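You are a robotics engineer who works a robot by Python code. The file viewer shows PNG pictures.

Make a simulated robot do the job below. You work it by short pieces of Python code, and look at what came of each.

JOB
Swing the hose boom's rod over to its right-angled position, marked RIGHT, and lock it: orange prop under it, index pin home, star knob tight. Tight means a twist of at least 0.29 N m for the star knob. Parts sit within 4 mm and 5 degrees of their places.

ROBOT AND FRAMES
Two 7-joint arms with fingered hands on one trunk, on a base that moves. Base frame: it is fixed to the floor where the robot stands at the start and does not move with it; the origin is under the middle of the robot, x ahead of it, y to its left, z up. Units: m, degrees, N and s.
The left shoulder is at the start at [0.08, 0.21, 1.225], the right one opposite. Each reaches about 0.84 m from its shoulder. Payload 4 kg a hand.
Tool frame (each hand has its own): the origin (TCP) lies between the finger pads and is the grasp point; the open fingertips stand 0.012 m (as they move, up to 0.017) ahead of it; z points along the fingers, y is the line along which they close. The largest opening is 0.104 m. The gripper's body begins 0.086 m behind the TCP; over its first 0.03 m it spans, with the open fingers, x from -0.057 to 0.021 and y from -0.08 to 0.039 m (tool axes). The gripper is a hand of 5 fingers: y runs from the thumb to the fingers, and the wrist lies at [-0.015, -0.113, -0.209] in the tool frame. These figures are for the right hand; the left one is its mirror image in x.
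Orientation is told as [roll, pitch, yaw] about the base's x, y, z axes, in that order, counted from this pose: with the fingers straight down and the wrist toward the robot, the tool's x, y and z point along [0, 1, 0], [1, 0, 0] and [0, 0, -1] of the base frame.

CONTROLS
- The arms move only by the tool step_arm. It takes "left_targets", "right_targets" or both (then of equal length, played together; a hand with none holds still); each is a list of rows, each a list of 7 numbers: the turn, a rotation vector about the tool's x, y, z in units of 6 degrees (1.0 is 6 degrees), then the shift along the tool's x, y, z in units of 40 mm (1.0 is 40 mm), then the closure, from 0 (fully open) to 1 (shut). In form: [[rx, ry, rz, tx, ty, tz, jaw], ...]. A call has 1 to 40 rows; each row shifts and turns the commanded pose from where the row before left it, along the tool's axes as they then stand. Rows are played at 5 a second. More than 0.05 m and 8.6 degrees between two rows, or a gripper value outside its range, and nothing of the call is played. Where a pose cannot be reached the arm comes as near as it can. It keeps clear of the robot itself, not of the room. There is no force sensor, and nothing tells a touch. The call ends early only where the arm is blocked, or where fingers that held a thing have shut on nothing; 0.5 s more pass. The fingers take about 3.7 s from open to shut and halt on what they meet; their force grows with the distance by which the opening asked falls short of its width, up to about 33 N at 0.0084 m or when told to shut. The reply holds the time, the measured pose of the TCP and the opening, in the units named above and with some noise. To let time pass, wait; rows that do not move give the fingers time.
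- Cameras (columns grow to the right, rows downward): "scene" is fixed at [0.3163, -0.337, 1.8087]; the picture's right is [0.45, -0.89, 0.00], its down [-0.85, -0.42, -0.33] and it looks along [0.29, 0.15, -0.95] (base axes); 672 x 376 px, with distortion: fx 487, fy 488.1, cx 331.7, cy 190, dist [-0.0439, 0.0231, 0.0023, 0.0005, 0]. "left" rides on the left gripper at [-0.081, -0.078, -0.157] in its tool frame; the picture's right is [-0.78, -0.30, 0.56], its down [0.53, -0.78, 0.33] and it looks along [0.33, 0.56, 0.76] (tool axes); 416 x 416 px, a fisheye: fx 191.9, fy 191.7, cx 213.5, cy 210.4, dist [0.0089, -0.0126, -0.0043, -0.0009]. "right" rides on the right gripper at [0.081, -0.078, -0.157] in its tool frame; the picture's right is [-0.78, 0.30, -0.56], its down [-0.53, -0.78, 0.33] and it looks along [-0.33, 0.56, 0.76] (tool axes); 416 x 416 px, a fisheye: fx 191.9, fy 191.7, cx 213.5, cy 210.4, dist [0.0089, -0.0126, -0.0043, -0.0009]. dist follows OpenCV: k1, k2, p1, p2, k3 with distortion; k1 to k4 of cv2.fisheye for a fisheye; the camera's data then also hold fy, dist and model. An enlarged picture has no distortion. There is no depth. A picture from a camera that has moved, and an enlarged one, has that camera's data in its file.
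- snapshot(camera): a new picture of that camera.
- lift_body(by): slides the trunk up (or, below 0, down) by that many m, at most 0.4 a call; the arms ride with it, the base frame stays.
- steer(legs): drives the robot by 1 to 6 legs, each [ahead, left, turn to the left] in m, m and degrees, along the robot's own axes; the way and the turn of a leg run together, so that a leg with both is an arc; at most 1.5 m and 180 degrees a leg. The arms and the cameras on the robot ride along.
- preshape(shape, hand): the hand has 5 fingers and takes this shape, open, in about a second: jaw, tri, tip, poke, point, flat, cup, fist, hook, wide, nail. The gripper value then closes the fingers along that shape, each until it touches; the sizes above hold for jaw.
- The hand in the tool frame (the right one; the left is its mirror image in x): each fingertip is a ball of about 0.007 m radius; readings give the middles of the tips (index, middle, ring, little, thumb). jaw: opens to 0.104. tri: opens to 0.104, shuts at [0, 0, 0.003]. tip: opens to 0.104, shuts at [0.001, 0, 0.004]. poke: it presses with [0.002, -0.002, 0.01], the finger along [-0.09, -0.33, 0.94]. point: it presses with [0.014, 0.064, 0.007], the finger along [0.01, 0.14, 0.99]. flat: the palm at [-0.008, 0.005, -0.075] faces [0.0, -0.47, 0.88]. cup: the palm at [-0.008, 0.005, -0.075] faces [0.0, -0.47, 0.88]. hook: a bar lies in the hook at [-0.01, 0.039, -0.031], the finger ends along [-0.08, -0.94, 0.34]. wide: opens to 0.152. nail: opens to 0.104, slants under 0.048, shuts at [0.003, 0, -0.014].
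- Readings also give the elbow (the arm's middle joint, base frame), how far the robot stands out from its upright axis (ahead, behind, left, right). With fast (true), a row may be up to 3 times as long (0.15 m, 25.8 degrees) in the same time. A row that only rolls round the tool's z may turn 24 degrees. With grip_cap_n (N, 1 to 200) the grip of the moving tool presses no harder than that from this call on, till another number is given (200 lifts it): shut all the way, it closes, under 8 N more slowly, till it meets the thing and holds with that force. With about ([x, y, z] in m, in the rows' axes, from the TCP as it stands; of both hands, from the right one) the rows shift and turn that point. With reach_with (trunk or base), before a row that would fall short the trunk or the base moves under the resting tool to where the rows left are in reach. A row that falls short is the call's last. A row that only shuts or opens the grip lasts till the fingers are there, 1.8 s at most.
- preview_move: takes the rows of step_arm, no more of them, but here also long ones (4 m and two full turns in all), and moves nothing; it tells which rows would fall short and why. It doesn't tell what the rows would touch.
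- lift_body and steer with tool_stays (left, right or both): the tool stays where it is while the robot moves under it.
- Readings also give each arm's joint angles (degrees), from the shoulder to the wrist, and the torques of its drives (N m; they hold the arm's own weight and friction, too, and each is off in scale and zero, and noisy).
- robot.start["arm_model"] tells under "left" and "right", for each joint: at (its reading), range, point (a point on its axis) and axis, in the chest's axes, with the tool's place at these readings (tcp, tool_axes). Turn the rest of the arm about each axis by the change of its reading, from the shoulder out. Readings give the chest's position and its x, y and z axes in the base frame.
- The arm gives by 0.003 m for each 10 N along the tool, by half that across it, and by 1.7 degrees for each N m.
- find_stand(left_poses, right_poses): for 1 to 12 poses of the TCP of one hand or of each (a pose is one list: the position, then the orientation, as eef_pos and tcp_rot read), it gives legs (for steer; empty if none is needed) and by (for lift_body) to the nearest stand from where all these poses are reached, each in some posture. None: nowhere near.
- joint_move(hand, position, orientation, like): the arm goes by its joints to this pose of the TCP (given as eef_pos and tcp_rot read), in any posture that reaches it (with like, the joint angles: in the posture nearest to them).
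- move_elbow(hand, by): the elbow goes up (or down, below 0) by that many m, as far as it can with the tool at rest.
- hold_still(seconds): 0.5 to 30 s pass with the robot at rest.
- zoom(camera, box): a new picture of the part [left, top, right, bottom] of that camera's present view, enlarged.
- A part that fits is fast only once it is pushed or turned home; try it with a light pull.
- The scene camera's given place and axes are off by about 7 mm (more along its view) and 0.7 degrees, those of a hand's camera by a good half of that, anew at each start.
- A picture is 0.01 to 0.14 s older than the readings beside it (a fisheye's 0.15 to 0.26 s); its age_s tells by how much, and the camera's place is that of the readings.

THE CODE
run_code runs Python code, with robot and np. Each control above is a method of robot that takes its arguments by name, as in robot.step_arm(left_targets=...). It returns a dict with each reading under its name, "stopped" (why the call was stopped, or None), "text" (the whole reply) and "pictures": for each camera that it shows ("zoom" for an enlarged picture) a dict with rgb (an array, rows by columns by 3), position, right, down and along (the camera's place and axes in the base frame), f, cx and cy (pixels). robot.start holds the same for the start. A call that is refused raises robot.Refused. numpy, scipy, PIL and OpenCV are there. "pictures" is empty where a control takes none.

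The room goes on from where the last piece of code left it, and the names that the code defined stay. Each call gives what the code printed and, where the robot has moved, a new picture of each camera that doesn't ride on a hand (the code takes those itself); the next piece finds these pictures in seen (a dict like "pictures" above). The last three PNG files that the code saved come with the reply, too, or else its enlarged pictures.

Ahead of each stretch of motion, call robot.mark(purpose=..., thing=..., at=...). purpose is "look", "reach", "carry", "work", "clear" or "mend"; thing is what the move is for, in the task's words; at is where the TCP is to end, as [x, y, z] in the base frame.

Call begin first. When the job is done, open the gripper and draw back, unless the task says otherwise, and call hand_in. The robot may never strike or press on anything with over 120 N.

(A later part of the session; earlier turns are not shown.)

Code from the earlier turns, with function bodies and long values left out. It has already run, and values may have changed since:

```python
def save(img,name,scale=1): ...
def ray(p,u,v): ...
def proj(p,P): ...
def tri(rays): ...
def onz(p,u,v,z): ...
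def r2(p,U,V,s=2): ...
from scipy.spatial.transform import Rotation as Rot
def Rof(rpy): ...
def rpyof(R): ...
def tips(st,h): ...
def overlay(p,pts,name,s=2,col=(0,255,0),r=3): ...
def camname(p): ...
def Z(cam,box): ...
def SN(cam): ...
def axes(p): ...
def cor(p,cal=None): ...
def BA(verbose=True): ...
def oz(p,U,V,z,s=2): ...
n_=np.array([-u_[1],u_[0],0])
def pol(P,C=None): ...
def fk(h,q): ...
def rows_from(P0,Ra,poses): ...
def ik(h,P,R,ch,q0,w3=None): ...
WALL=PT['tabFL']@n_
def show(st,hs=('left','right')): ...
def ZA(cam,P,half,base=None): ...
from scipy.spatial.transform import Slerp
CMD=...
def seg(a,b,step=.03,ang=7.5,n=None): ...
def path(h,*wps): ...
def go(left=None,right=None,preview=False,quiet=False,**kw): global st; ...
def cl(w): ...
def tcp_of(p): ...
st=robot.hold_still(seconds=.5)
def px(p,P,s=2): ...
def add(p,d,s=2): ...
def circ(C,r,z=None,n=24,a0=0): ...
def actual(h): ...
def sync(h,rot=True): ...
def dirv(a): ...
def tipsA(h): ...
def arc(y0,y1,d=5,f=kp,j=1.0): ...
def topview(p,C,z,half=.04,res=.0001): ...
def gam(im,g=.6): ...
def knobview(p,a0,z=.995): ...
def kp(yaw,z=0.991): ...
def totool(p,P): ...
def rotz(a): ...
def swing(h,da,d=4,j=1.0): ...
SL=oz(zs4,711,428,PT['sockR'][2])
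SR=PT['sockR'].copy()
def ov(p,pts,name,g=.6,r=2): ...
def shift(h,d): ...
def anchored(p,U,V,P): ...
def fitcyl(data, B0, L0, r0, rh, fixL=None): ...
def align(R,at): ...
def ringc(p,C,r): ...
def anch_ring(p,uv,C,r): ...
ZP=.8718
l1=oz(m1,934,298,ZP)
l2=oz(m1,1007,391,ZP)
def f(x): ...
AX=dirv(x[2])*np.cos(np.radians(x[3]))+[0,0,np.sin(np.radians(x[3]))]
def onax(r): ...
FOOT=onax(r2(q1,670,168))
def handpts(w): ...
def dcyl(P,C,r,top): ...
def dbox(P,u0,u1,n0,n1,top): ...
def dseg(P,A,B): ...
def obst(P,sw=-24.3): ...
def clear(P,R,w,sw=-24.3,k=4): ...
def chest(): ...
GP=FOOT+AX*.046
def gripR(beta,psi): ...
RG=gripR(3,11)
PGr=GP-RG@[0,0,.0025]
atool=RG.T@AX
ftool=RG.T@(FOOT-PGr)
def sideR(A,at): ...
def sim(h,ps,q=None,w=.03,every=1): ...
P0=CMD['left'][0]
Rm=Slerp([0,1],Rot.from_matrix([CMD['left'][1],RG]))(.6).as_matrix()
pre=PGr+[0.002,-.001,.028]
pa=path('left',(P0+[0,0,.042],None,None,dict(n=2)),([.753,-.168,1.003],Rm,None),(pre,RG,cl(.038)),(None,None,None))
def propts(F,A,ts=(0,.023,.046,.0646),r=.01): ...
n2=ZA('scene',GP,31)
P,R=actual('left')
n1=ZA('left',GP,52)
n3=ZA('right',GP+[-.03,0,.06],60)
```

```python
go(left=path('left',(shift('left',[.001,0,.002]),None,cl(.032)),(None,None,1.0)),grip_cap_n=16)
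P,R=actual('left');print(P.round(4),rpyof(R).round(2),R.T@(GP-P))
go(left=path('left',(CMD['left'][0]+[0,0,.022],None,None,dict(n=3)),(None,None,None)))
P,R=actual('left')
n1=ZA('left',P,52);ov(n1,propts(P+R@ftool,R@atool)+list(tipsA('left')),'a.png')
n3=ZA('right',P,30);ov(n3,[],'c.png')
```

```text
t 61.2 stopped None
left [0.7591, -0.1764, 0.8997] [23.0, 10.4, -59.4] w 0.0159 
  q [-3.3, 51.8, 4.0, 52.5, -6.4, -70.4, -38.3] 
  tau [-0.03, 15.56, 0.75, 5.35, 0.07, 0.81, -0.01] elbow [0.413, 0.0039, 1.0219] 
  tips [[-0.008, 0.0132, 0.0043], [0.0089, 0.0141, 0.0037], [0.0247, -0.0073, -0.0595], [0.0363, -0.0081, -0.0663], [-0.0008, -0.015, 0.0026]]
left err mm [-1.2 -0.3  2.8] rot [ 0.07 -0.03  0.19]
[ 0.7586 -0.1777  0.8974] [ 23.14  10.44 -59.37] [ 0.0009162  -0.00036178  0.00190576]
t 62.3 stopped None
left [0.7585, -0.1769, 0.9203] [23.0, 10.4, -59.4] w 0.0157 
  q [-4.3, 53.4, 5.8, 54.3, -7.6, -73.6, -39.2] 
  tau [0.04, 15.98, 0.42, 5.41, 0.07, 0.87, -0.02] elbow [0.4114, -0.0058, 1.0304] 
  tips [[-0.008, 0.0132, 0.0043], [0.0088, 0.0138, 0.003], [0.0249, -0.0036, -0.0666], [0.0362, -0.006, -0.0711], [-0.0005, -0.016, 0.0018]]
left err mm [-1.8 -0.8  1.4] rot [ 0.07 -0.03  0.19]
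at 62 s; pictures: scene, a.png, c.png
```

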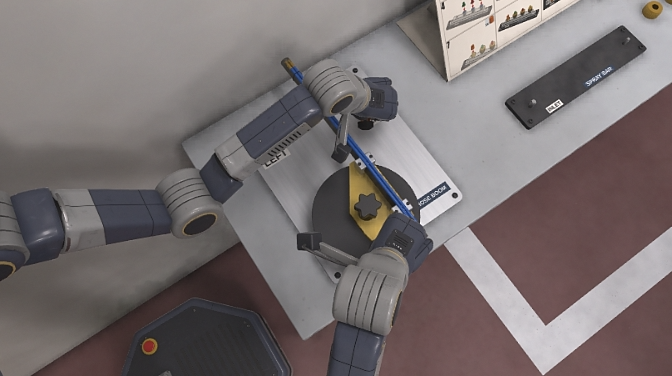

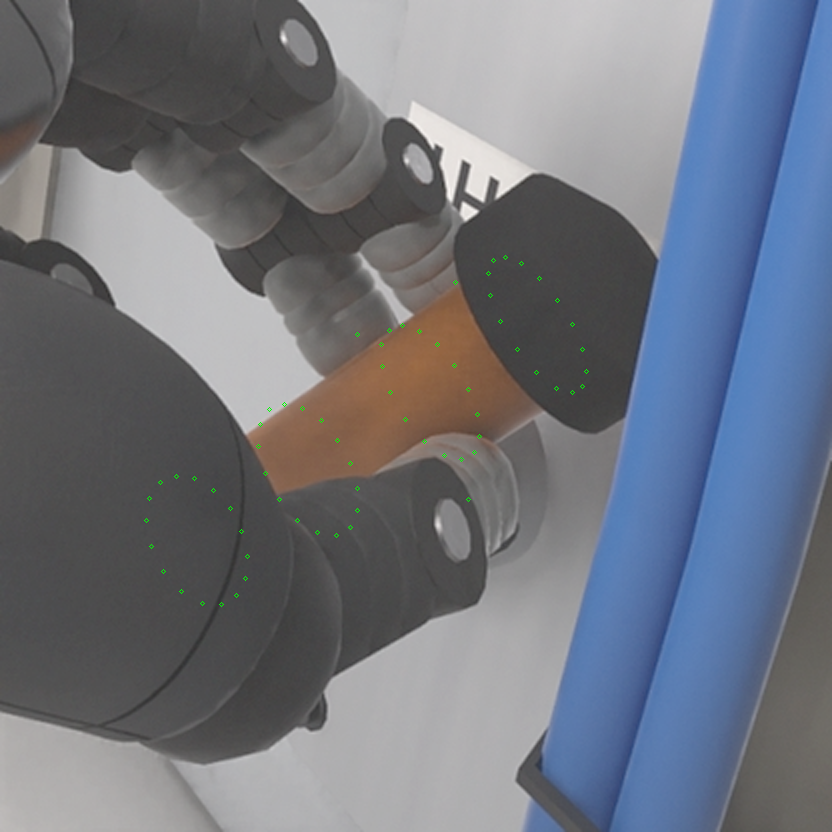

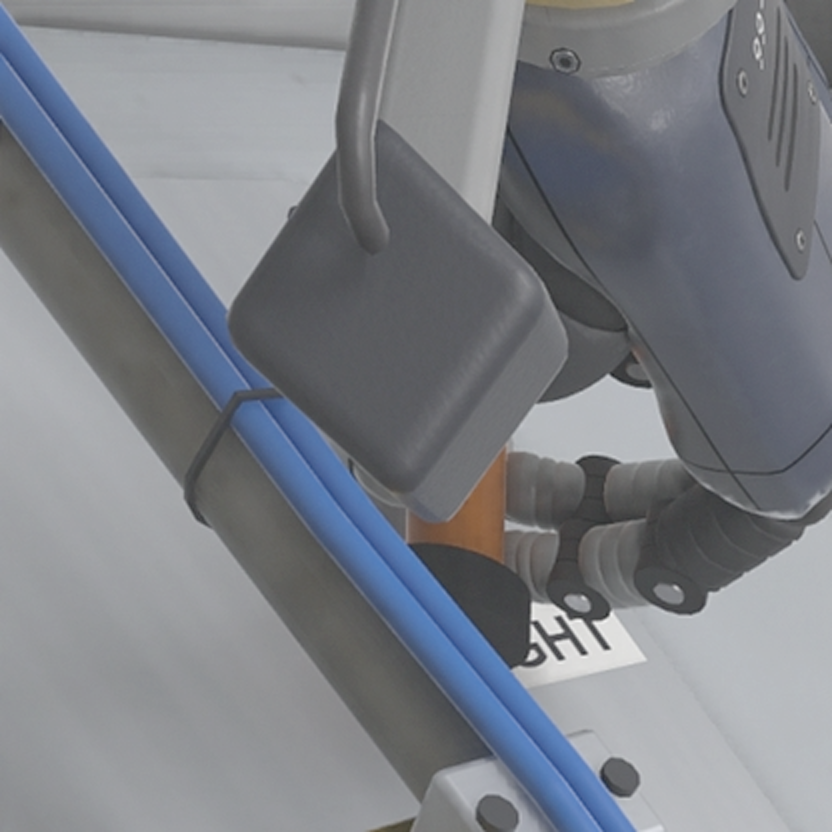

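```python
def mkpath(A,n=24,zf=.917):
    RH=sideR(A,atool);PH=np.r_[SL[:2],zf]-RH@ftool
    P0,R0_=CMD['left'][:2]
    ps=path('left',(P0+[0,0,.08],None,None,dict(n=3)))
    sl=Slerp([0,1],Rot.from_matrix([R0_,RH]))
    kn=np.array([P0+[0,0,.08],[.75,-.17,1.05],[.715,-.135,1.075],[.675,-.085,1.07],[.635,-.03,1.03],PH+[0,0,.03]]);tk=[0,.15,.35,.6,.85,1]
    from scipy.interpolate import PchipInterpolator as PC
    c=PC(tk,kn)
    ps+=[(c(t),sl(t).as_matrix(),1.0) for t in np.linspace(0,1,n+1)[1:]]
    ps+=[(PH+[0,0,.012],RH,1.0),(PH,RH,1.0),(PH,RH,1.0)]
    return ps
for A in(-58,-52):
    ps=mkpath(A,n=20);print('A',A)
    ext=ps+[(ps[-1][0]-[0,0,.017*i],ps[-1][1],1.0) for i in(1,2)]
    sim('left',ext,every=2);go(left=ext,preview=True)
```

```text
A -58
0 [ 0.76  -0.176  0.946] [ -4.  56.   6.  54.  -8. -76. -40.] 0.0 elb [ 0.42 -0.01  1.04] 0.2 [(29, 'tprox', 'hose'), (32, 'tip2', 'rod')]
2 [ 0.76  -0.176  0.999] [ -4.  61.   6.  56.  -8. -83. -40.] 0.0 elb [ 0.44 -0.02  1.06] 0.2 [(47, 'tip2', 'hose'), (52, 'ttip', 'hose')]
4 [ 0.755 -0.173  1.037] [ -4.  62.  11.  63.  -4. -86. -34.] 0.0 elb [ 0.44 -0.02  1.06] 0.2 [(65, 'ttip', 'hose'), (67, 'tip2', 'hose')]
6 [ 0.743 -0.164  1.059] [ -4.  59.  17.  72.  -1. -88. -28.] 0.0 elb [ 0.43 -0.02  1.05] 0.21 [(71, 'ttip', 'hose'), (76, 'tip2', 'hose')]
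8 [ 0.724 -0.145  1.073] [ -6.  54.  23.  84.   3. -90. -21.] 0.0 elb [ 0.41 -0.02  1.03] 0.21 [(62, 'wr', 'wall'), (73, 'ttip', 'hose')]
10 [ 0.707 -0.126  1.075] [ -8.  48.  30.  94.   8. -89. -14.] 0.0 elb [ 0.39 -0.01  1.01] 0.22 [(39, 'wr', 'wall'), (61, 'fl2', 'wall')]
12 [ 0.691 -0.106  1.073] [-11.  41.  38. 102.  15. -85.  -7.] 0.0 elb [ 0.36 -0.    0.99] 0.23 [(22, 'wr', 'wall'), (44, 'fl2', 'wall')]
14 [ 0.675 -0.085  1.07 ] [-15.  33.  47. 110.  23. -80.   1.] 0.0 elb [0.32 0.01 0.96] 0.23 [(13, 'wr', 'wall'), (33, 'fl2', 'wall')]
16 [ 0.657 -0.062  1.059] [-22.  20.  55. 115.  33. -69.  11.] 0.0 elb [0.27 0.04 0.94] 0.23 [(10, 'wr', 'wall'), (27, 'fl2', 'wall')]
18 [ 0.641 -0.039  1.04 ] [-28.  -0.  56. 117.  43. -47.  27.] 0.0 elb [0.21 0.13 0.92] 0.18 [(14, 'wr', 'wall'), (27, 'fl2', 'wall')]
20 [ 0.631 -0.022  1.019] [-23. -15.  43. 116.  44. -24.  44.] 0.0 elb [0.16 0.19 0.94] 0.15 [(26, 'wr', 'wall'), (29, 'litm', 'wall')]
22 [ 0.625 -0.009  0.993] [-10. -20.  26. 112.  42.  -8.  55.] 0.0 elb [0.13 0.2  0.95] 0.16 [(32, 'mcp', 'wall'), (33, 'mcp', 'wall')]
24 [ 0.625 -0.009  0.963] [-20. -22.  31. 107.  44.   0.  56.] 0.0 elb [0.14 0.22 0.95] 0.14 [(31, 'lit', 'sL'), (32, 'mcp', 'wall')]
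26 [ 0.625 -0.009  0.946] [-25. -24.  33. 104.  43.   5.  57.] 0.0 elb [0.14 0.23 0.96] 0.12 [(21, 'lit', 'plate'), (24, 'ring', 'sL')]
27 [ 0.625 -0.009  0.929] [-29. -24.  34. 100.  43.   9.  59.] 0.0 elb [0.15 0.24 0.96] 0.11 [(4, 'lit', 'plate'), (11, 'lit2', 'plate')]
PREVIEW every row is in reach
left fingertips at the last pose, as now bent (base frame): [[0.637, -0.004, 0.938], [0.636, -0.003, 0.921], [0.584, 0.047, 0.908], [0.579, 0.051, 0.896], [0.61, -0.018, 0.931]]
A -52
0 [ 0.76  -0.176  0.946] [ -4.  56.   6.  54.  -8. -76. -40.] 0.0 elb [ 0.42 -0.01  1.04] 0.2 [(29, 'tprox', 'hose'), (32, 'tip2', 'rod')]
2 [ 0.76  -0.176  0.999] [ -4.  61.   6.  56.  -8. -83. -40.] 0.0 elb [ 0.44 -0.02  1.06] 0.2 [(47, 'tip2', 'hose'), (52, 'ttip', 'hose')]
4 [ 0.755 -0.173  1.037] [ -4.  61.  11.  64.  -5. -86. -34.] 0.0 elb [ 0.44 -0.02  1.06] 0.2 [(64, 'ttip', 'hose'), (66, 'tip2', 'hose')]
6 [ 0.743 -0.164  1.059] [ -5.  58.  17.  73.  -2. -87. -27.] 0.0 elb [ 0.43 -0.02  1.05] 0.21 [(71, 'ttip', 'hose'), (76, 'tip2', 'hose')]
8 [ 0.724 -0.145  1.073] [ -6.  53.  23.  85.   2. -88. -20.] 0.0 elb [ 0.41 -0.02  1.03] 0.21 [(67, 'wr', 'wall'), (73, 'ttip', 'hose')]
10 [ 0.707 -0.126  1.075] [ -9.  46.  30.  96.   7. -86. -13.] 0.0 elb [ 0.38 -0.01  1.  ] 0.22 [(47, 'wr', 'wall'), (67, 'fl2', 'wall')]
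12 [ 0.691 -0.106  1.073] [-12.  38.  37. 105.  13. -81.  -5.] 0.0 elb [0.35 0.   0.98] 0.23 [(33, 'wr', 'wall'), (53, 'fl2', 'wall')]
14 [ 0.675 -0.085  1.07 ] [-17.  29.  45. 112.  21. -74.   5.] 0.0 elb [0.31 0.02 0.96] 0.23 [(27, 'wr', 'wall'), (44, 'fl2', 'wall')]
16 [ 0.657 -0.062  1.059] [-24.  15.  52. 117.  29. -60.  18.] 0.0 elb [0.25 0.06 0.93] 0.22 [(28, 'wr', 'wall'), (41, 'fl2', 'wall')]
18 [ 0.641 -0.039  1.04 ] [-27.  -5.  48. 119.  31. -38.  39.] 0.0 elb [0.2  0.15 0.93] 0.17 [(35, 'litm', 'wall'), (35, 'wr', 'wall')]
20 [ 0.631 -0.022  1.019] [-14. -15.  30. 118.  20. -19.  64.] 0.0 elb [0.15 0.19 0.94] 0.16 [(35, 'litm', 'wall'), (40, 'mcp', 'wall')]
22 [ 0.625 -0.009  0.993] [ 14. -19.   3. 113.   9.  -7.  80.] 0.0 elb [0.12 0.16 0.95] 0.2 [(37, 'mcp', 'wall'), (37, 'mcp', 'wall')]
24 [ 0.625 -0.009  0.963] [ 12. -20.   4. 108.  10.  -1.  80.] 0.0 elb [0.12 0.16 0.95] 0.2 [(31, 'lit', 'sL'), (37, 'mcp', 'wall')]
26 [ 0.625 -0.009  0.946] [ 10. -20.   5. 105.  10.   3.  80.] 0.0 elb [0.12 0.17 0.95] 0.19 [(21, 'lit', 'plate'), (24, 'ring', 'sL')]
27 [ 0.625 -0.009  0.929] [  9. -19.   6. 101.   9.   6.  81.] 0.0 elb [0.12 0.17 0.95] 0.19 [(4, 'lit', 'plate'), (12, 'lit2', 'plate')]
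PREVIEW every row is in reach
left fingertips at the last pose, as now bent (base frame): [[0.636, -0.003, 0.937], [0.635, -0.002, 0.92], [0.578, 0.042, 0.908], [0.573, 0.045, 0.896], [0.611, -0.02, 0.93]]
at 62 s; pictures: scene
```

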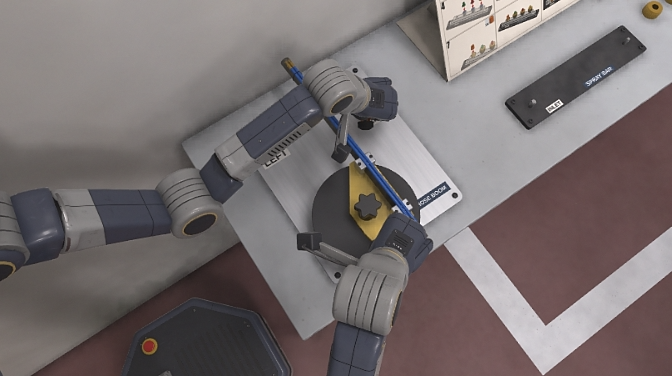

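```python
from scipy.interpolate import PchipInterpolator as PC
def mkpath(A,n=20,zf=.917,dl=13):
    RH=sideR(A,atool);PH=np.r_[SL[:2],zf]-RH@ftool
    P0,R0_=CMD['left'][:2]
    ps=path('left',(P0+[0,0,.07],None,None,dict(n=2)))
    sl=Slerp([0,1],Rot.from_matrix([R0_,RH]))
    kn=np.array([P0+[0,0,.07],[.745,-.17,1.045],[.705,-.135,1.068],[.665,-.085,1.062],[.632,-.033,1.022],PH+[0,0,.025]]);tk=[0,.15,.35,.6,.85,1]
    c=PC(tk,kn)
    ps+=[(c(t),rotz(dl*np.sin(np.pi*t))@sl(t).as_matrix(),1.0) for t in np.linspace(0,1,n+1)[1:]]
    ps+=[(PH+[0,0,.010],RH,1.0),(PH,RH,1.0),(PH,RH,1.0)]
    return ps
ps=mkpath(-48)
ext=ps+[(ps[-1][0]-[0,0,.017*i],ps[-1][1],1.0) for i in(1,2)]
sim('left',ext,every=2);go(left=ext,preview=True)
print([int(1000*(min(obst(P+R@ftool).values())-.01)) for P,R,j in ps])
print(np.linalg.norm(np.array(rows_from(*CMD['left'][:2],ps))[:,:3],axis=1).max()*6)
```

```text
0 [ 0.76  -0.176  0.954] [ -4.  57.   6.  54.  -8. -77. -40.] 0.0 elb [ 0.43 -0.01  1.04] 0.2 [(32, 'tip2', 'rod'), (32, 'tprox', 'hose')]
2 [ 0.757 -0.175  1.012] [ -4.  60.   8.  60.  -8. -84. -35.] 0.0 elb [ 0.43 -0.02  1.06] 0.2 [(50, 'tip2', 'hose'), (52, 'ttip', 'hose')]
4 [ 0.745 -0.17   1.045] [ -6.  58.  13.  71.  -8. -86. -23.] 0.0 elb [ 0.42 -0.02  1.05] 0.21 [(62, 'ttip', 'hose'), (66, 'tip2', 'hose')]
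6 [ 0.726 -0.156  1.061] [ -9.  52.  18.  84.  -8. -85. -12.] 0.0 elb [ 0.4  -0.02  1.02] 0.22 [(63, 'ttip', 'hose'), (71, 'tip2', 'hose')]
8 [ 0.705 -0.135  1.068] [-12.  44.  23.  97.  -7. -83.  -2.] 0.0 elb [ 0.37 -0.01  1.  ] 0.23 [(66, 'ttip', 'hose'), (76, 'tip2', 'hose')]
10 [ 0.688 -0.116  1.067] [-16.  35.  28. 107.  -5. -76.  10.] 0.0 elb [0.33 0.01 0.97] 0.23 [(68, 'ttip', 'hose'), (77, 'ftip', 'hose')]
12 [ 0.672 -0.095  1.064] [-20.  24.  33. 115.  -2. -67.  23.] 0.0 elb [0.29 0.04 0.94] 0.23 [(74, 'ttip', 'hose'), (75, 'ftip', 'hose')]
14 [ 0.657 -0.074  1.058] [-25.  11.  37. 120.  -1. -54.  40.] 0.0 elb [0.24 0.08 0.93] 0.21 [(64, 'litm', 'wall'), (75, 'uln', 'wall')]
16 [ 0.643 -0.053  1.042] [-26.  -4.  35. 122.  -5. -39.  65.] 0.0 elb [0.2  0.15 0.93] 0.17 [(55, 'litm', 'wall'), (68, 'mcp', 'wall')]
18 [ 0.632 -0.033  1.022] [-17. -14.  24. 120. -19. -25.  94.] 0.0 elb [0.16 0.19 0.94] 0.15 [(49, 'litm', 'wall'), (55, 'mcp', 'wall')]
20 [ 0.626 -0.017  1.   ] [  4. -18.   6. 115. -36. -13. 120.] 0.0 elb [0.13 0.17 0.95] 0.18 [(45, 'mcp', 'wall'), (46, 'litm', 'wall')]
22 [ 0.624 -0.009  0.973] [ 28. -20. -11. 110. -44.  -3. 128.] 0.0 elb [0.11 0.14 0.95] 0.23 [(37, 'lit', 'sL'), (41, 'mcp', 'wall')]
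24 [ 0.624 -0.009  0.963] [ 33. -21. -14. 108. -44.  -0. 128.] 0.0 elb [0.1  0.13 0.95] 0.23 [(31, 'lit', 'sL'), (37, 'ring', 'sL')]
26 [ 0.624 -0.009  0.929] [ 45. -22. -21. 101. -43.   8. 122.] 0.0 elb [0.1  0.1  0.95] 0.26 [(4, 'lit', 'plate'), (13, 'lit2', 'plate')]
PREVIEW every row is in reach
left fingertips at the last pose, as now bent (base frame): [[0.636, -0.002, 0.937], [0.635, -0.001, 0.92], [0.575, 0.039, 0.907], [0.57, 0.042, 0.896], [0.612, -0.021, 0.93]]
[60, 92, 91, 90, 87, 81, 74, 67, 61, 56, 53, 53, 54, 58, 62, 66, 72, 78, 70, 59, 47, 34, 20, 10, 10]
8.456904389734257
at 62 s; pictures: scene
```

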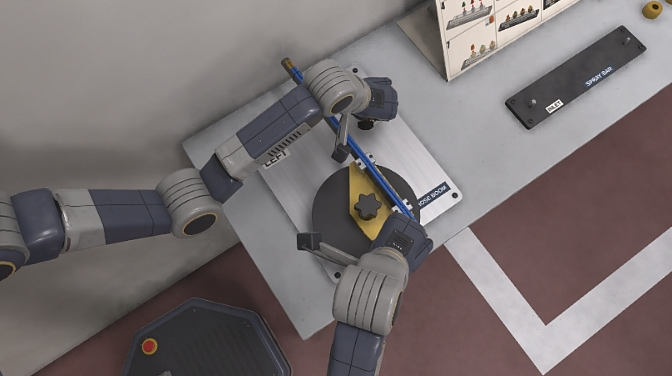

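```python
ps=mkpath(-51,n=22,dl=13)
robot.mark(purpose="mend",thing="orange prop",at=list(ps[-1][0]-[0,0,.032]))
go(left=ps[:17]);ew=WALL-np.array(st['left_elbow'])@n_;print('elbow-wall',ew)
if not st['stopped'] and ew>.16:
    go(left=ps[17:]);print('elbow-wall',WALL-np.array(st['left_elbow'])@n_)
P,R=actual('left');print(P.round(4),st['chest position'])
o1=ZA('left',P,60);ov(o1,propts(P+R@ftool,R@atool)+circ(SL,.019),'a.png')
o2=ZA('scene',P+[0,0,-.02],31);ov(o2,propts(P+R@ftool,R@atool),'b.png')
o3=ZA('right',SL+[0,0,.04],22);ov(o3,[],'c.png')
```

```text
t 66.9 stopped None
left [0.6489, -0.0667, 1.0536] [-53.2, -20.2, 19.5] w 0.015 
  q [-24.2, 7.3, 38.8, 121.8, 5.3, -51.9, 41.7] 
  tau [-0.01, 5.18, 0.63, 5.31, 0.3, 1.45, -0.01] elbow [0.2311, 0.1017, 0.9257] 
  tips [[-0.0074, 0.0135, 0.0034], [0.0086, 0.0136, 0.0037], [0.0249, -0.0036, -0.0666], [0.0362, -0.006, -0.0711], [0.0002, -0.0151, 0.0025]]
left err mm [-3.7  0.9 -0.2] rot [-0.17  0.12 -0.15]
elbow-wall 0.1957456060045307
t 68.9 stopped None
left [0.622, -0.0086, 0.9634] [-87.1, 0.1, 38.8] w 0.015 
  q [14.2, -20.3, 2.0, 108.5, -22.7, -0.7, 111.9] 
  tau [-0.73, 2.16, 1.56, 6.31, 0.13, 1.39, -0.13] elbow [0.1092, 0.1613, 0.9508] 
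  tips [[-0.0074, 0.0135, 0.0034], [0.0086, 0.0136, 0.0037], [0.0249, -0.0036, -0.0666], [0.0362, -0.006, -0.0711], [0.0002, -0.0151, 0.0025]]
left err mm [-2.6  0.6  0.3] rot [-0.14  0.02 -0.2 ]
elbow-wall 0.2022243353756621
[ 0.6208 -0.009   0.9632] [0.0531, -0.0151, 1.2246]
at 69 s; pictures: scene, a.png, b.png, c.png
```

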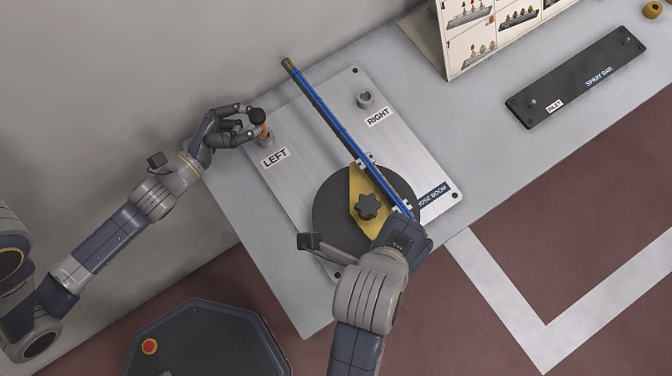

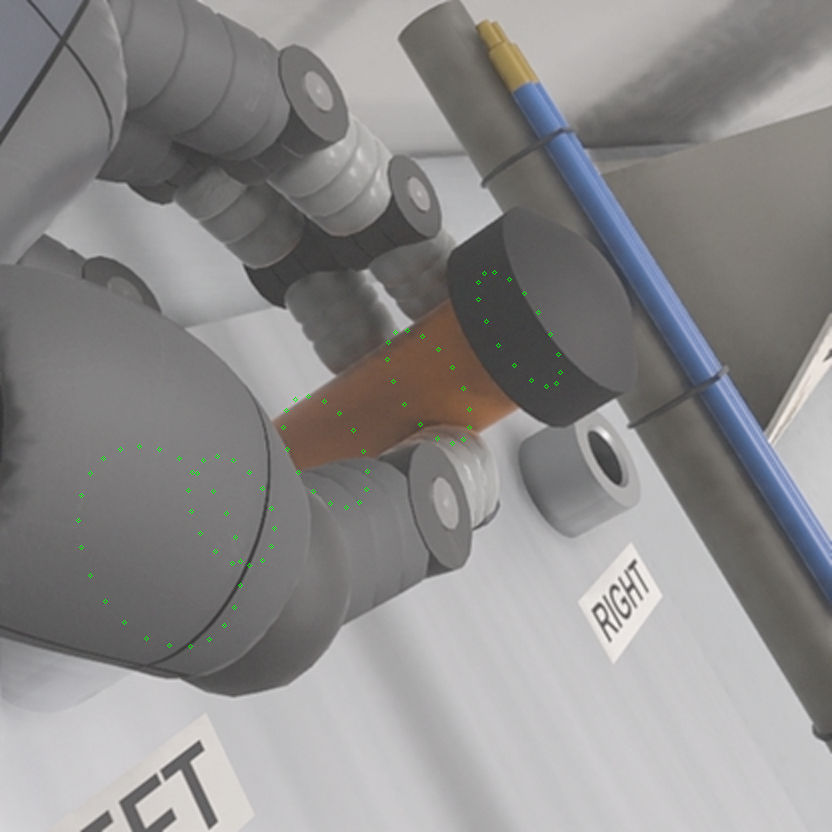

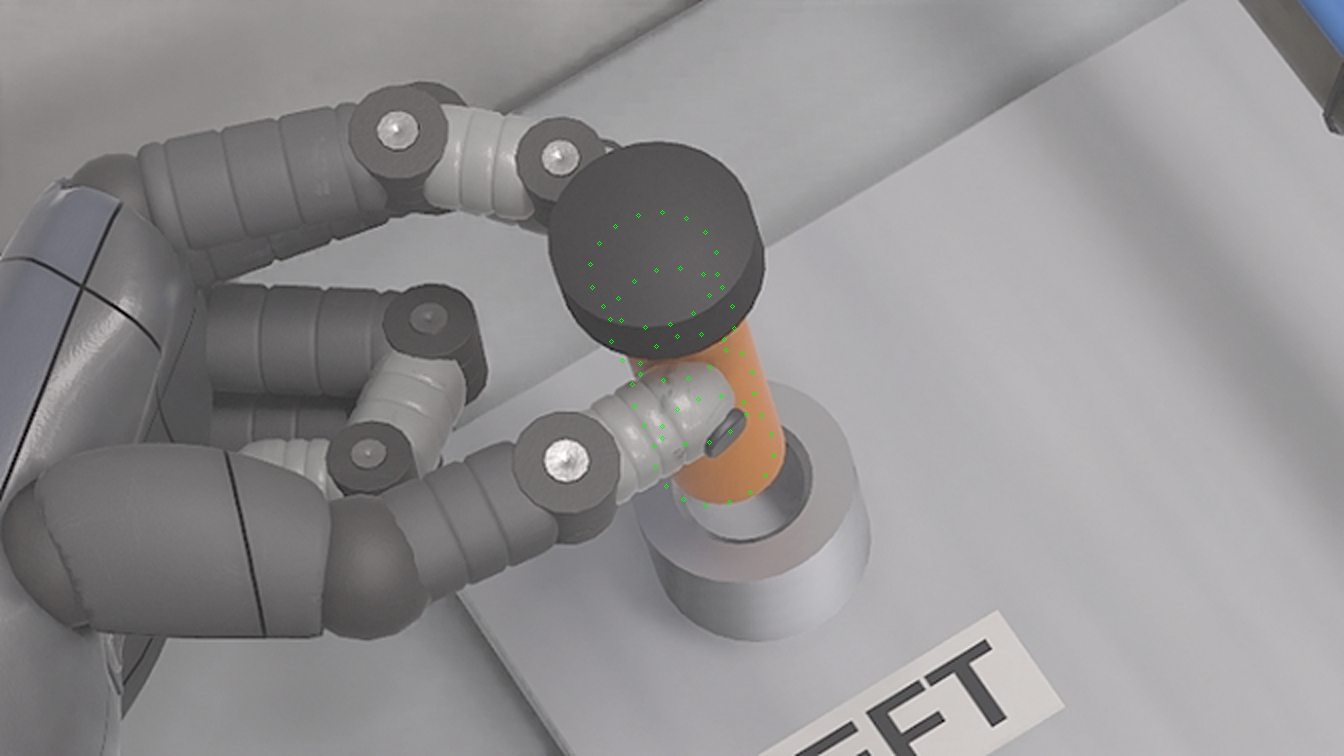

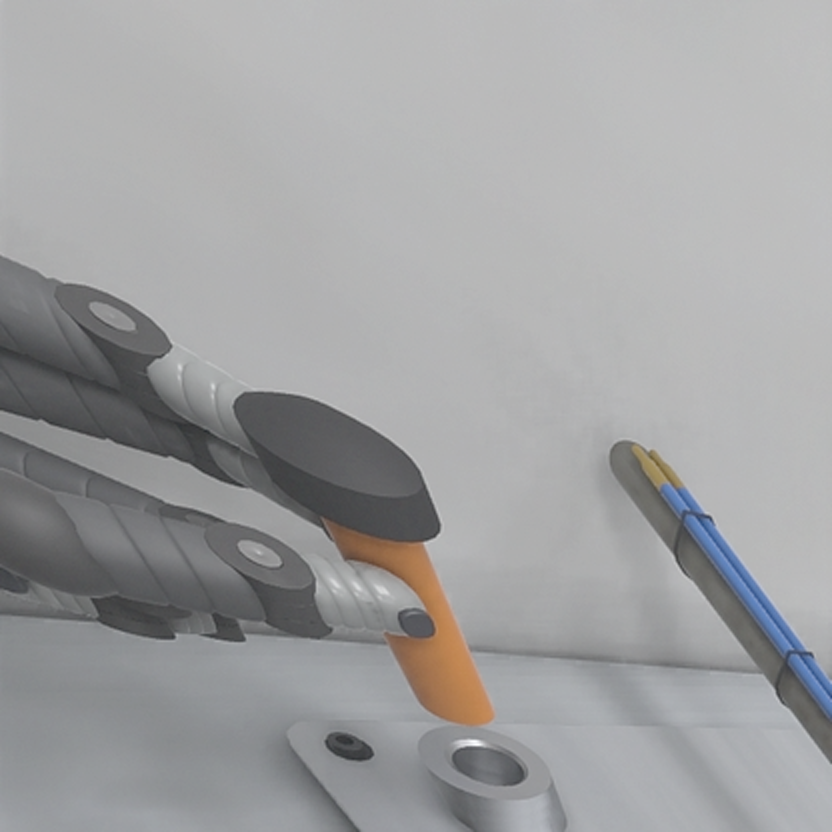

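```python
lL=oz(o2,998,610,ZP);print(lL,oz(o1,207,715,ZP))
q1=anchored(o1,207,715,lL);q2=cor(o2);q3=anchored(o3,487,762,SL)
data=[(q2,'side',[(746,325),(783,440),(630,360),(672,478)]),(q2,'bot',[(690,497),(725,504),(765,488),(785,455)]),
(q2,'top',[(549,235),(580,165),(650,142),(720,167),(753,235),(725,300),(655,326),(580,300)]),
(q1,'side',[(280,420),(440,306),(485,428),(513,410)]),(q1,'top',[(515,208),(503,245),(525,315),(580,378),(622,392),(637,355),(620,285),(570,228)]),
(q3,'side',[(388,642),(418,695),(426,548),(492,708)]),(q3,'bot',[(445,718),(475,724)])]
B,a=fitcyl(data,SL+[0,0,.02],.0765,.01,.016,fixL=True);print((B-SL)*1000)
B_,a_=fitcyl(data[:5],SL+[0,0,.02],.0765,.01,.016,fixL=True);print((B_-SL)*1000)
B_,a_=fitcyl(data[:3]+data[5:],SL+[0,0,.02],.0765,.01,.016,fixL=True);print((B_-SL)*1000)
```

```text
[ 0.63416852 -0.05372494  0.8718    ] [ 0.62562588 -0.04763369  0.8718    ]
B [ 0.6231 -0.0138  0.9233] tilt [-1.7  0.8] L,r [0.0762 0.0097] rms 1.49 max 3.61
[-3.00640313 -2.61599166 26.30519647]
B [ 0.6226 -0.0145  0.9227] tilt [-1.2  1.4] L,r [0.0767 0.0099] rms 1.29 max 3.28
[-3.54410523 -3.36571974 25.73894226]
B [ 0.6175 -0.019   0.933 ] tilt [-0.3  0.4] L,r [0.0765 0.0094] rms 0.4 max 1.08
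[-8.67443626 -7.88694866 36.01470794]
at 69 s; pictures: none, as the robot has not moved
```

```python
q1=cor(o1);d_l=[(q1,)+d[1:] for d in data[3:5]]
B1,a1_=fitcyl(d_l,SL+[0,0,.02],.0765,.01,.016,fixL=True);print((B1-SL)*1000)
B2,a2_=fitcyl(data[:3]+d_l,SL+[0,0,.02],.0765,.01,.016,fixL=True);print((B2-SL)*1000)
B3,a3_=fitcyl(data[:3],SL+[0,0,.02],.0765,.01,.016,fixL=True);print((B3-SL)*1000)
o=q2['position']
for z in(.915,.917,.919): print(z,((o+(B3-o)*(z-o[2])/(B3[2]-o[2]))-SL)*1000)
B4,a4_=fitcyl(data[5:],SL+[0,0,.02],.0765,.01,.016,fixL=True);o=q3['position']
for z in(.915,.917,.919): print(z,((o+(B4-o)*(z-o[2])/(B4[2]-o[2]))-SL)*1000)
print(px(o1,SR),(607,457),px(o1,lL))
```

```text
B [ 0.6362 -0.0187  0.9138] tilt [-6.4  3.8] L,r [0.0765 0.0102] rms 0.36 max 0.86
[10.10534836 -7.59270041 16.88987169]
B [ 0.6246 -0.0129  0.9157] tilt [-1.8  1.3] L,r [0.0765 0.0098] rms 1.09 max 3.11
[-1.50416319 -1.71185363 18.76418045]
B [ 0.6236 -0.0123  0.9153] tilt [0.1 0.6] L,r [0.0765 0.0098] rms 0.34 max 0.76
[-2.56171012 -1.13376145 18.39280445]
0.915 [-2.44081241 -1.00755427 18.04657407]
0.917 [-3.13917811 -1.73659013 20.04657407]
0.919 [-3.83754382 -2.46562598 22.04657407]
B [0.6357 0.0018 0.9116] tilt [-14.4 -15.6] L,r [0.0765 0.0099] rms 0.08 max 0.15
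0.915 [ 6.89211581  9.84607211 18.04657407]
0.917 [ 5.37005125  8.06551957 20.04657407]
0.919 [ 3.84798668  6.28496703 22.04657407]
[630.8 443.9] (607, 457) [240.4 697.8]
at 69 s; pictures: none, as the robot has not moved
```

```python
st=robot.hold_still(seconds=.5);show(st,['left'])
P,R=actual('left');print(P.round(4),st['chest position'])
o1=ZA('left',P,60);ov(o1,propts(P+R@ftool,R@atool)+circ(SR,.019)+[lL],'a.png')
o2=ZA('scene',P+[0,0,-.02],31);ov(o2,propts(P+R@ftool,R@atool),'b.png')
o3=ZA('right',SL+[0,0,.04],22);ov(o3,circ(SL,.019),'c.png')
```

```text
t 69.4 stopped None
left [0.6219, -0.0086, 0.9634] [-87.0, 0.1, 38.8] w 0.015 
  q [13.9, -20.3, 2.3, 108.6, -22.6, -0.8, 111.8] 
  tau [-0.56, 2.87, 1.48, 6.92, 0.02, 1.25, -0.06] elbow [0.1096, 0.1634, 0.9492] 
  tips [[-0.0074, 0.0135, 0.0034], [0.0086, 0.0136, 0.0037], [0.0249, -0.0036, -0.0666], [0.0362, -0.006, -0.0711], [0.0002, -0.0151, 0.0025]]
[ 0.6207 -0.009   0.9633] [0.053, -0.015, 1.2246]
at 69 s; pictures: scene, a.png, b.png, c.png
```

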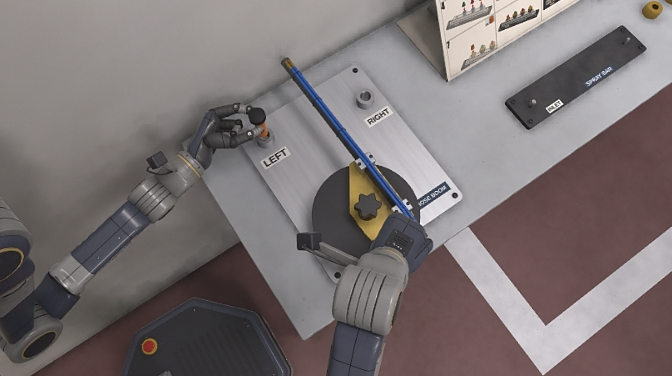

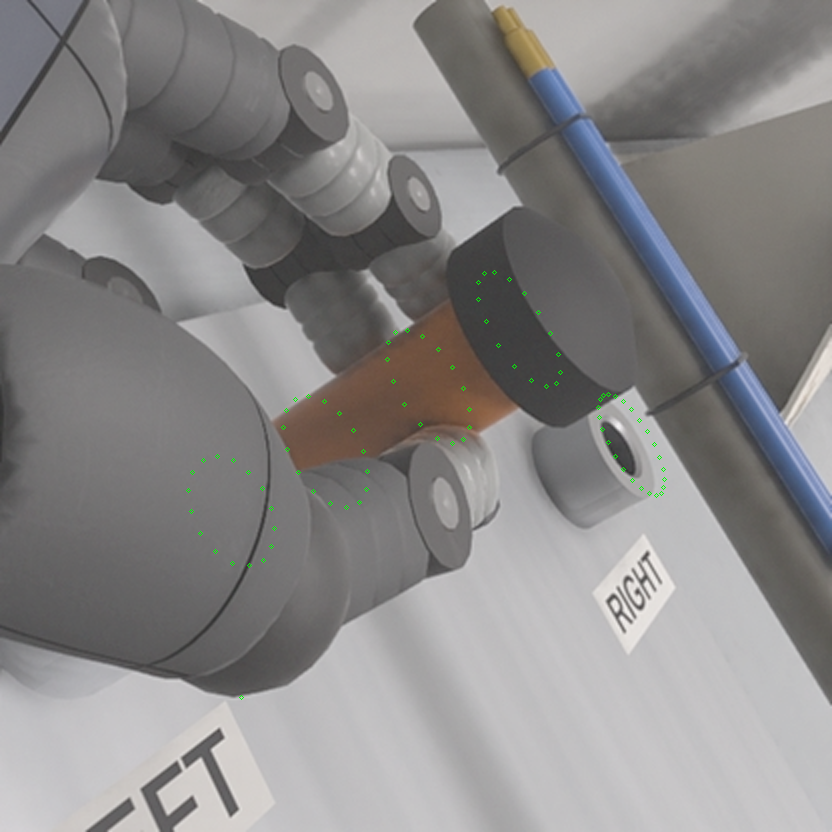

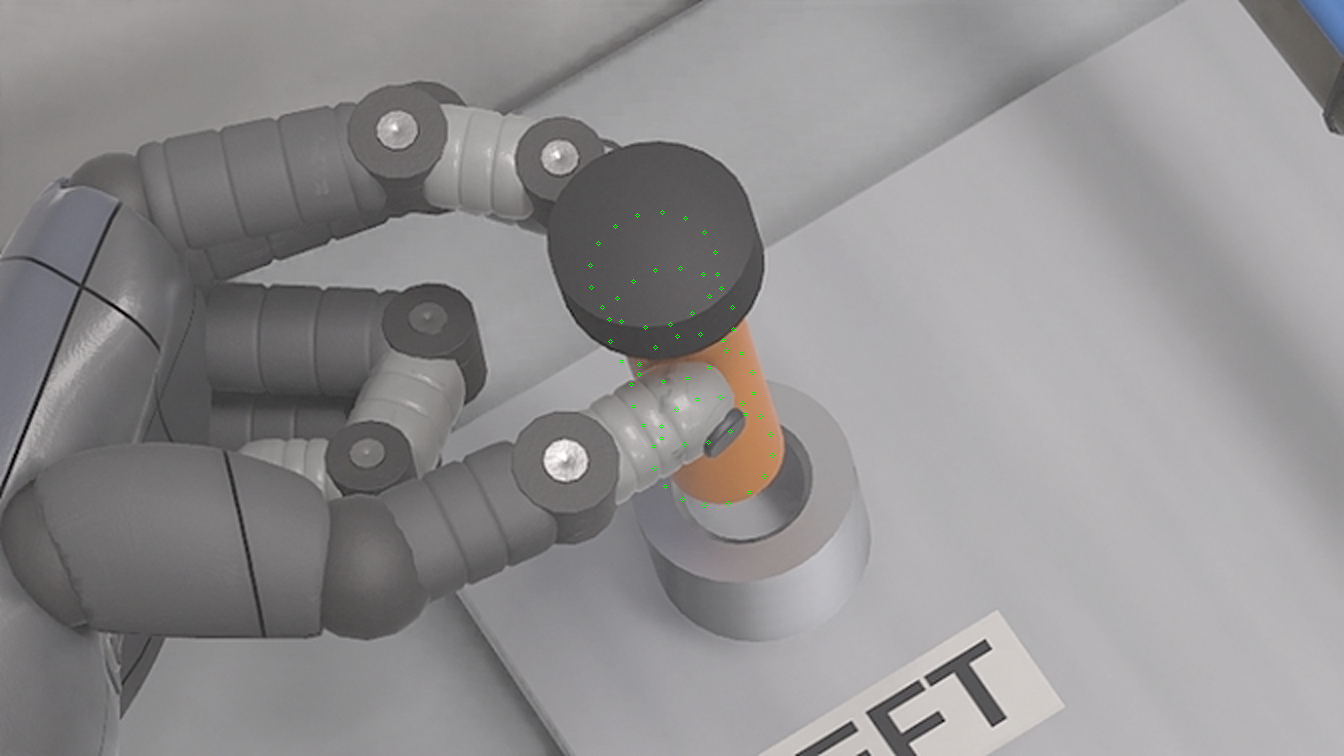

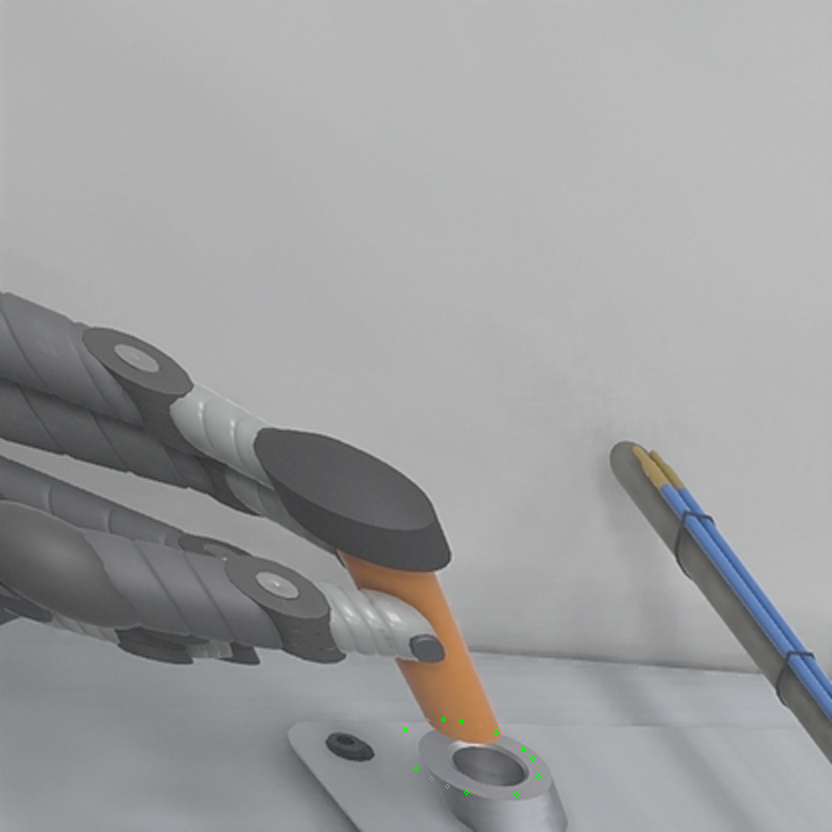

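```python
REST=(None,None,None,dict(n=2))
go(left=path('left',(CMD['left'][0]+[.0031,.0017,-.014],None,None,dict(n=3)),REST))
P,R=actual('left');print(P.round(4))
o2=ZA('scene',SL+[0,0,.03],31);ov(o2,circ(SL,.01,.903)+circ(SL,.016,.903+.0765),'b.png')
o3=ZA('right',SL+[0,0,.02],12);ov(o3,[],'c.png')
```

```text
t 70.5 stopped None
left [0.6245, -0.0054, 0.9506] [-87.0, 0.1, 38.8] w 0.015 
  q [15.1, -19.8, 2.0, 105.8, -22.4, 1.7, 111.5] 
  tau [-0.48, 2.64, 1.23, 6.75, 0.0, 1.27, -0.02] elbow [0.109, 0.1569, 0.9498] 
  tips [[-0.0074, 0.0135, 0.0034], [0.0086, 0.0136, 0.0037], [0.0249, -0.0036, -0.0666], [0.0362, -0.006, -0.0711], [0.0002, -0.0151, 0.0025]]
left err mm [-3.2  2.1  1.5] rot [-0.06  0.08 -0.2 ]
[ 0.6237 -0.0073  0.9487]
at 71 s; pictures: scene, b.png, c.png
```

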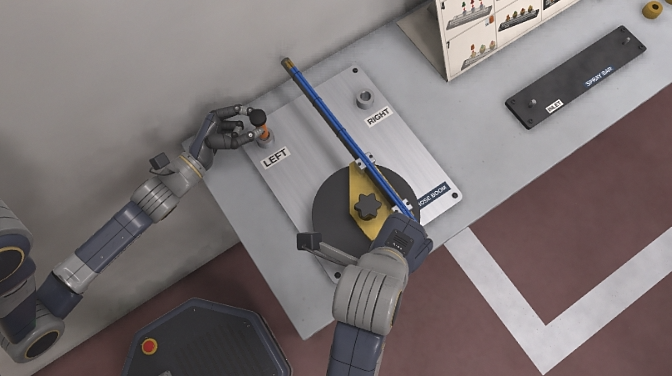

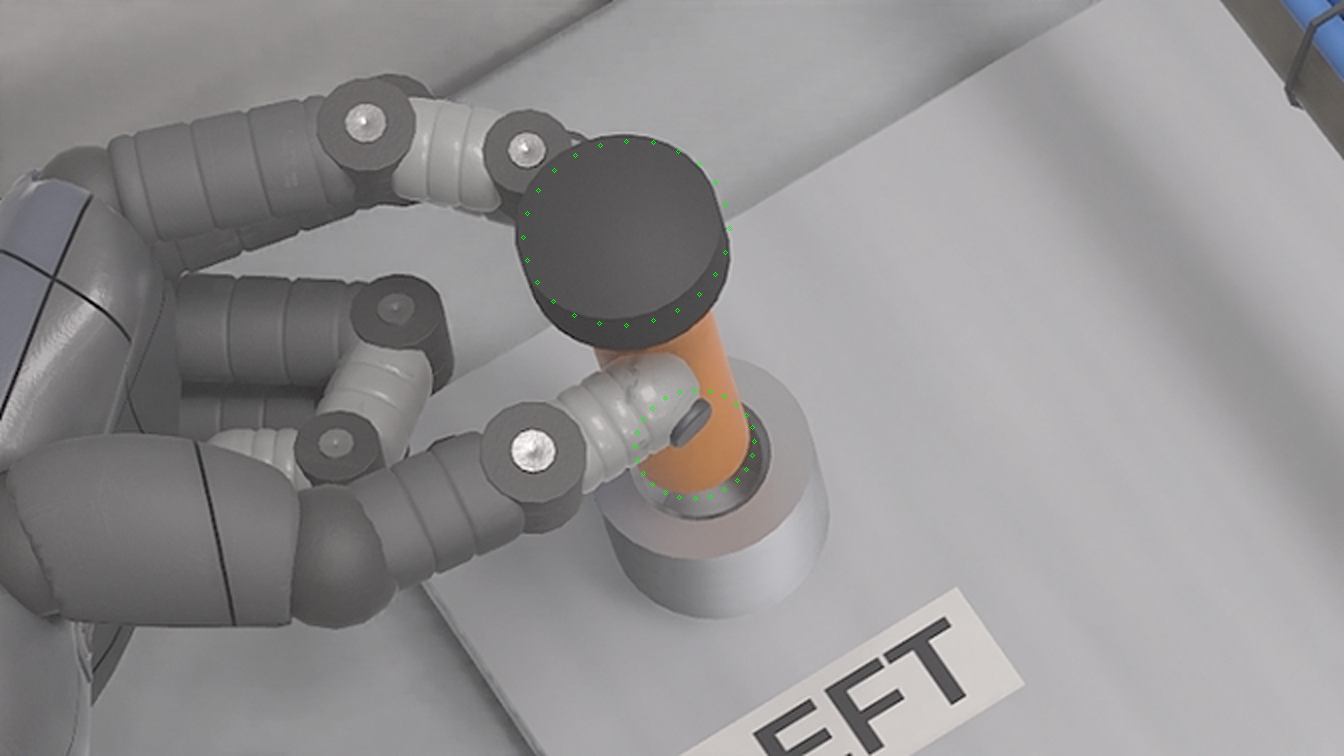

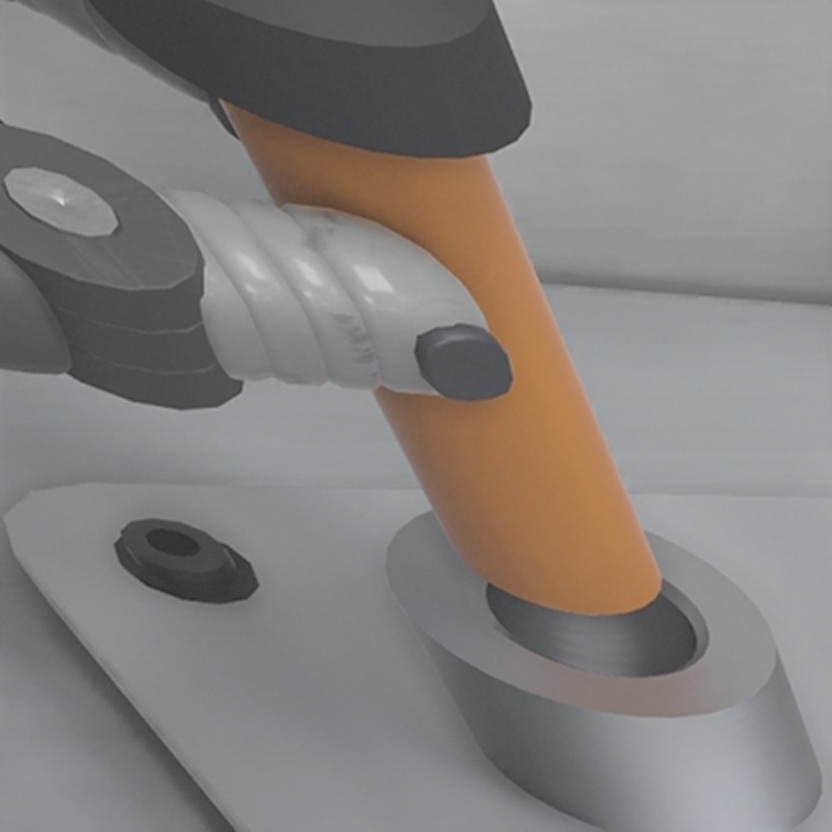

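```python
go(left=path('left',(CMD['left'][0]+[.0002,-.0006,-.021],None,None,dict(n=6)),REST))
P,R=actual('left');print(P.round(4))
o2=ZA('scene',SL+[0,0,.03],31);ov(o2,circ(SL,.016,.884+.0765),'b.png')
o3=ZA('right',SL+[-.02,.01,.02],22);ov(o3,[],'c.png')
```

```text
t 72.2 stopped None
left [0.6249, -0.0053, 0.9288] [-87.0, 0.1, 38.8] w 0.0145 
  q [19.7, -19.4, -1.0, 101.3, -21.9, 6.2, 109.7] 
  tau [-0.46, 2.37, 0.74, 6.68, 0.09, 1.24, -0.04] elbow [0.1113, 0.1507, 0.9496] 
  tips [[-0.0074, 0.0135, 0.0034], [0.0086, 0.0136, 0.0037], [0.0249, -0.0036, -0.0666], [0.0362, -0.006, -0.0711], [0.0002, -0.0151, 0.0025]]
left err mm [-3.   2.8  0.7] rot [-0.06  0.08 -0.2 ]
[ 0.6248 -0.0065  0.9277]
at 72 s; pictures: scene, b.png, c.png
```

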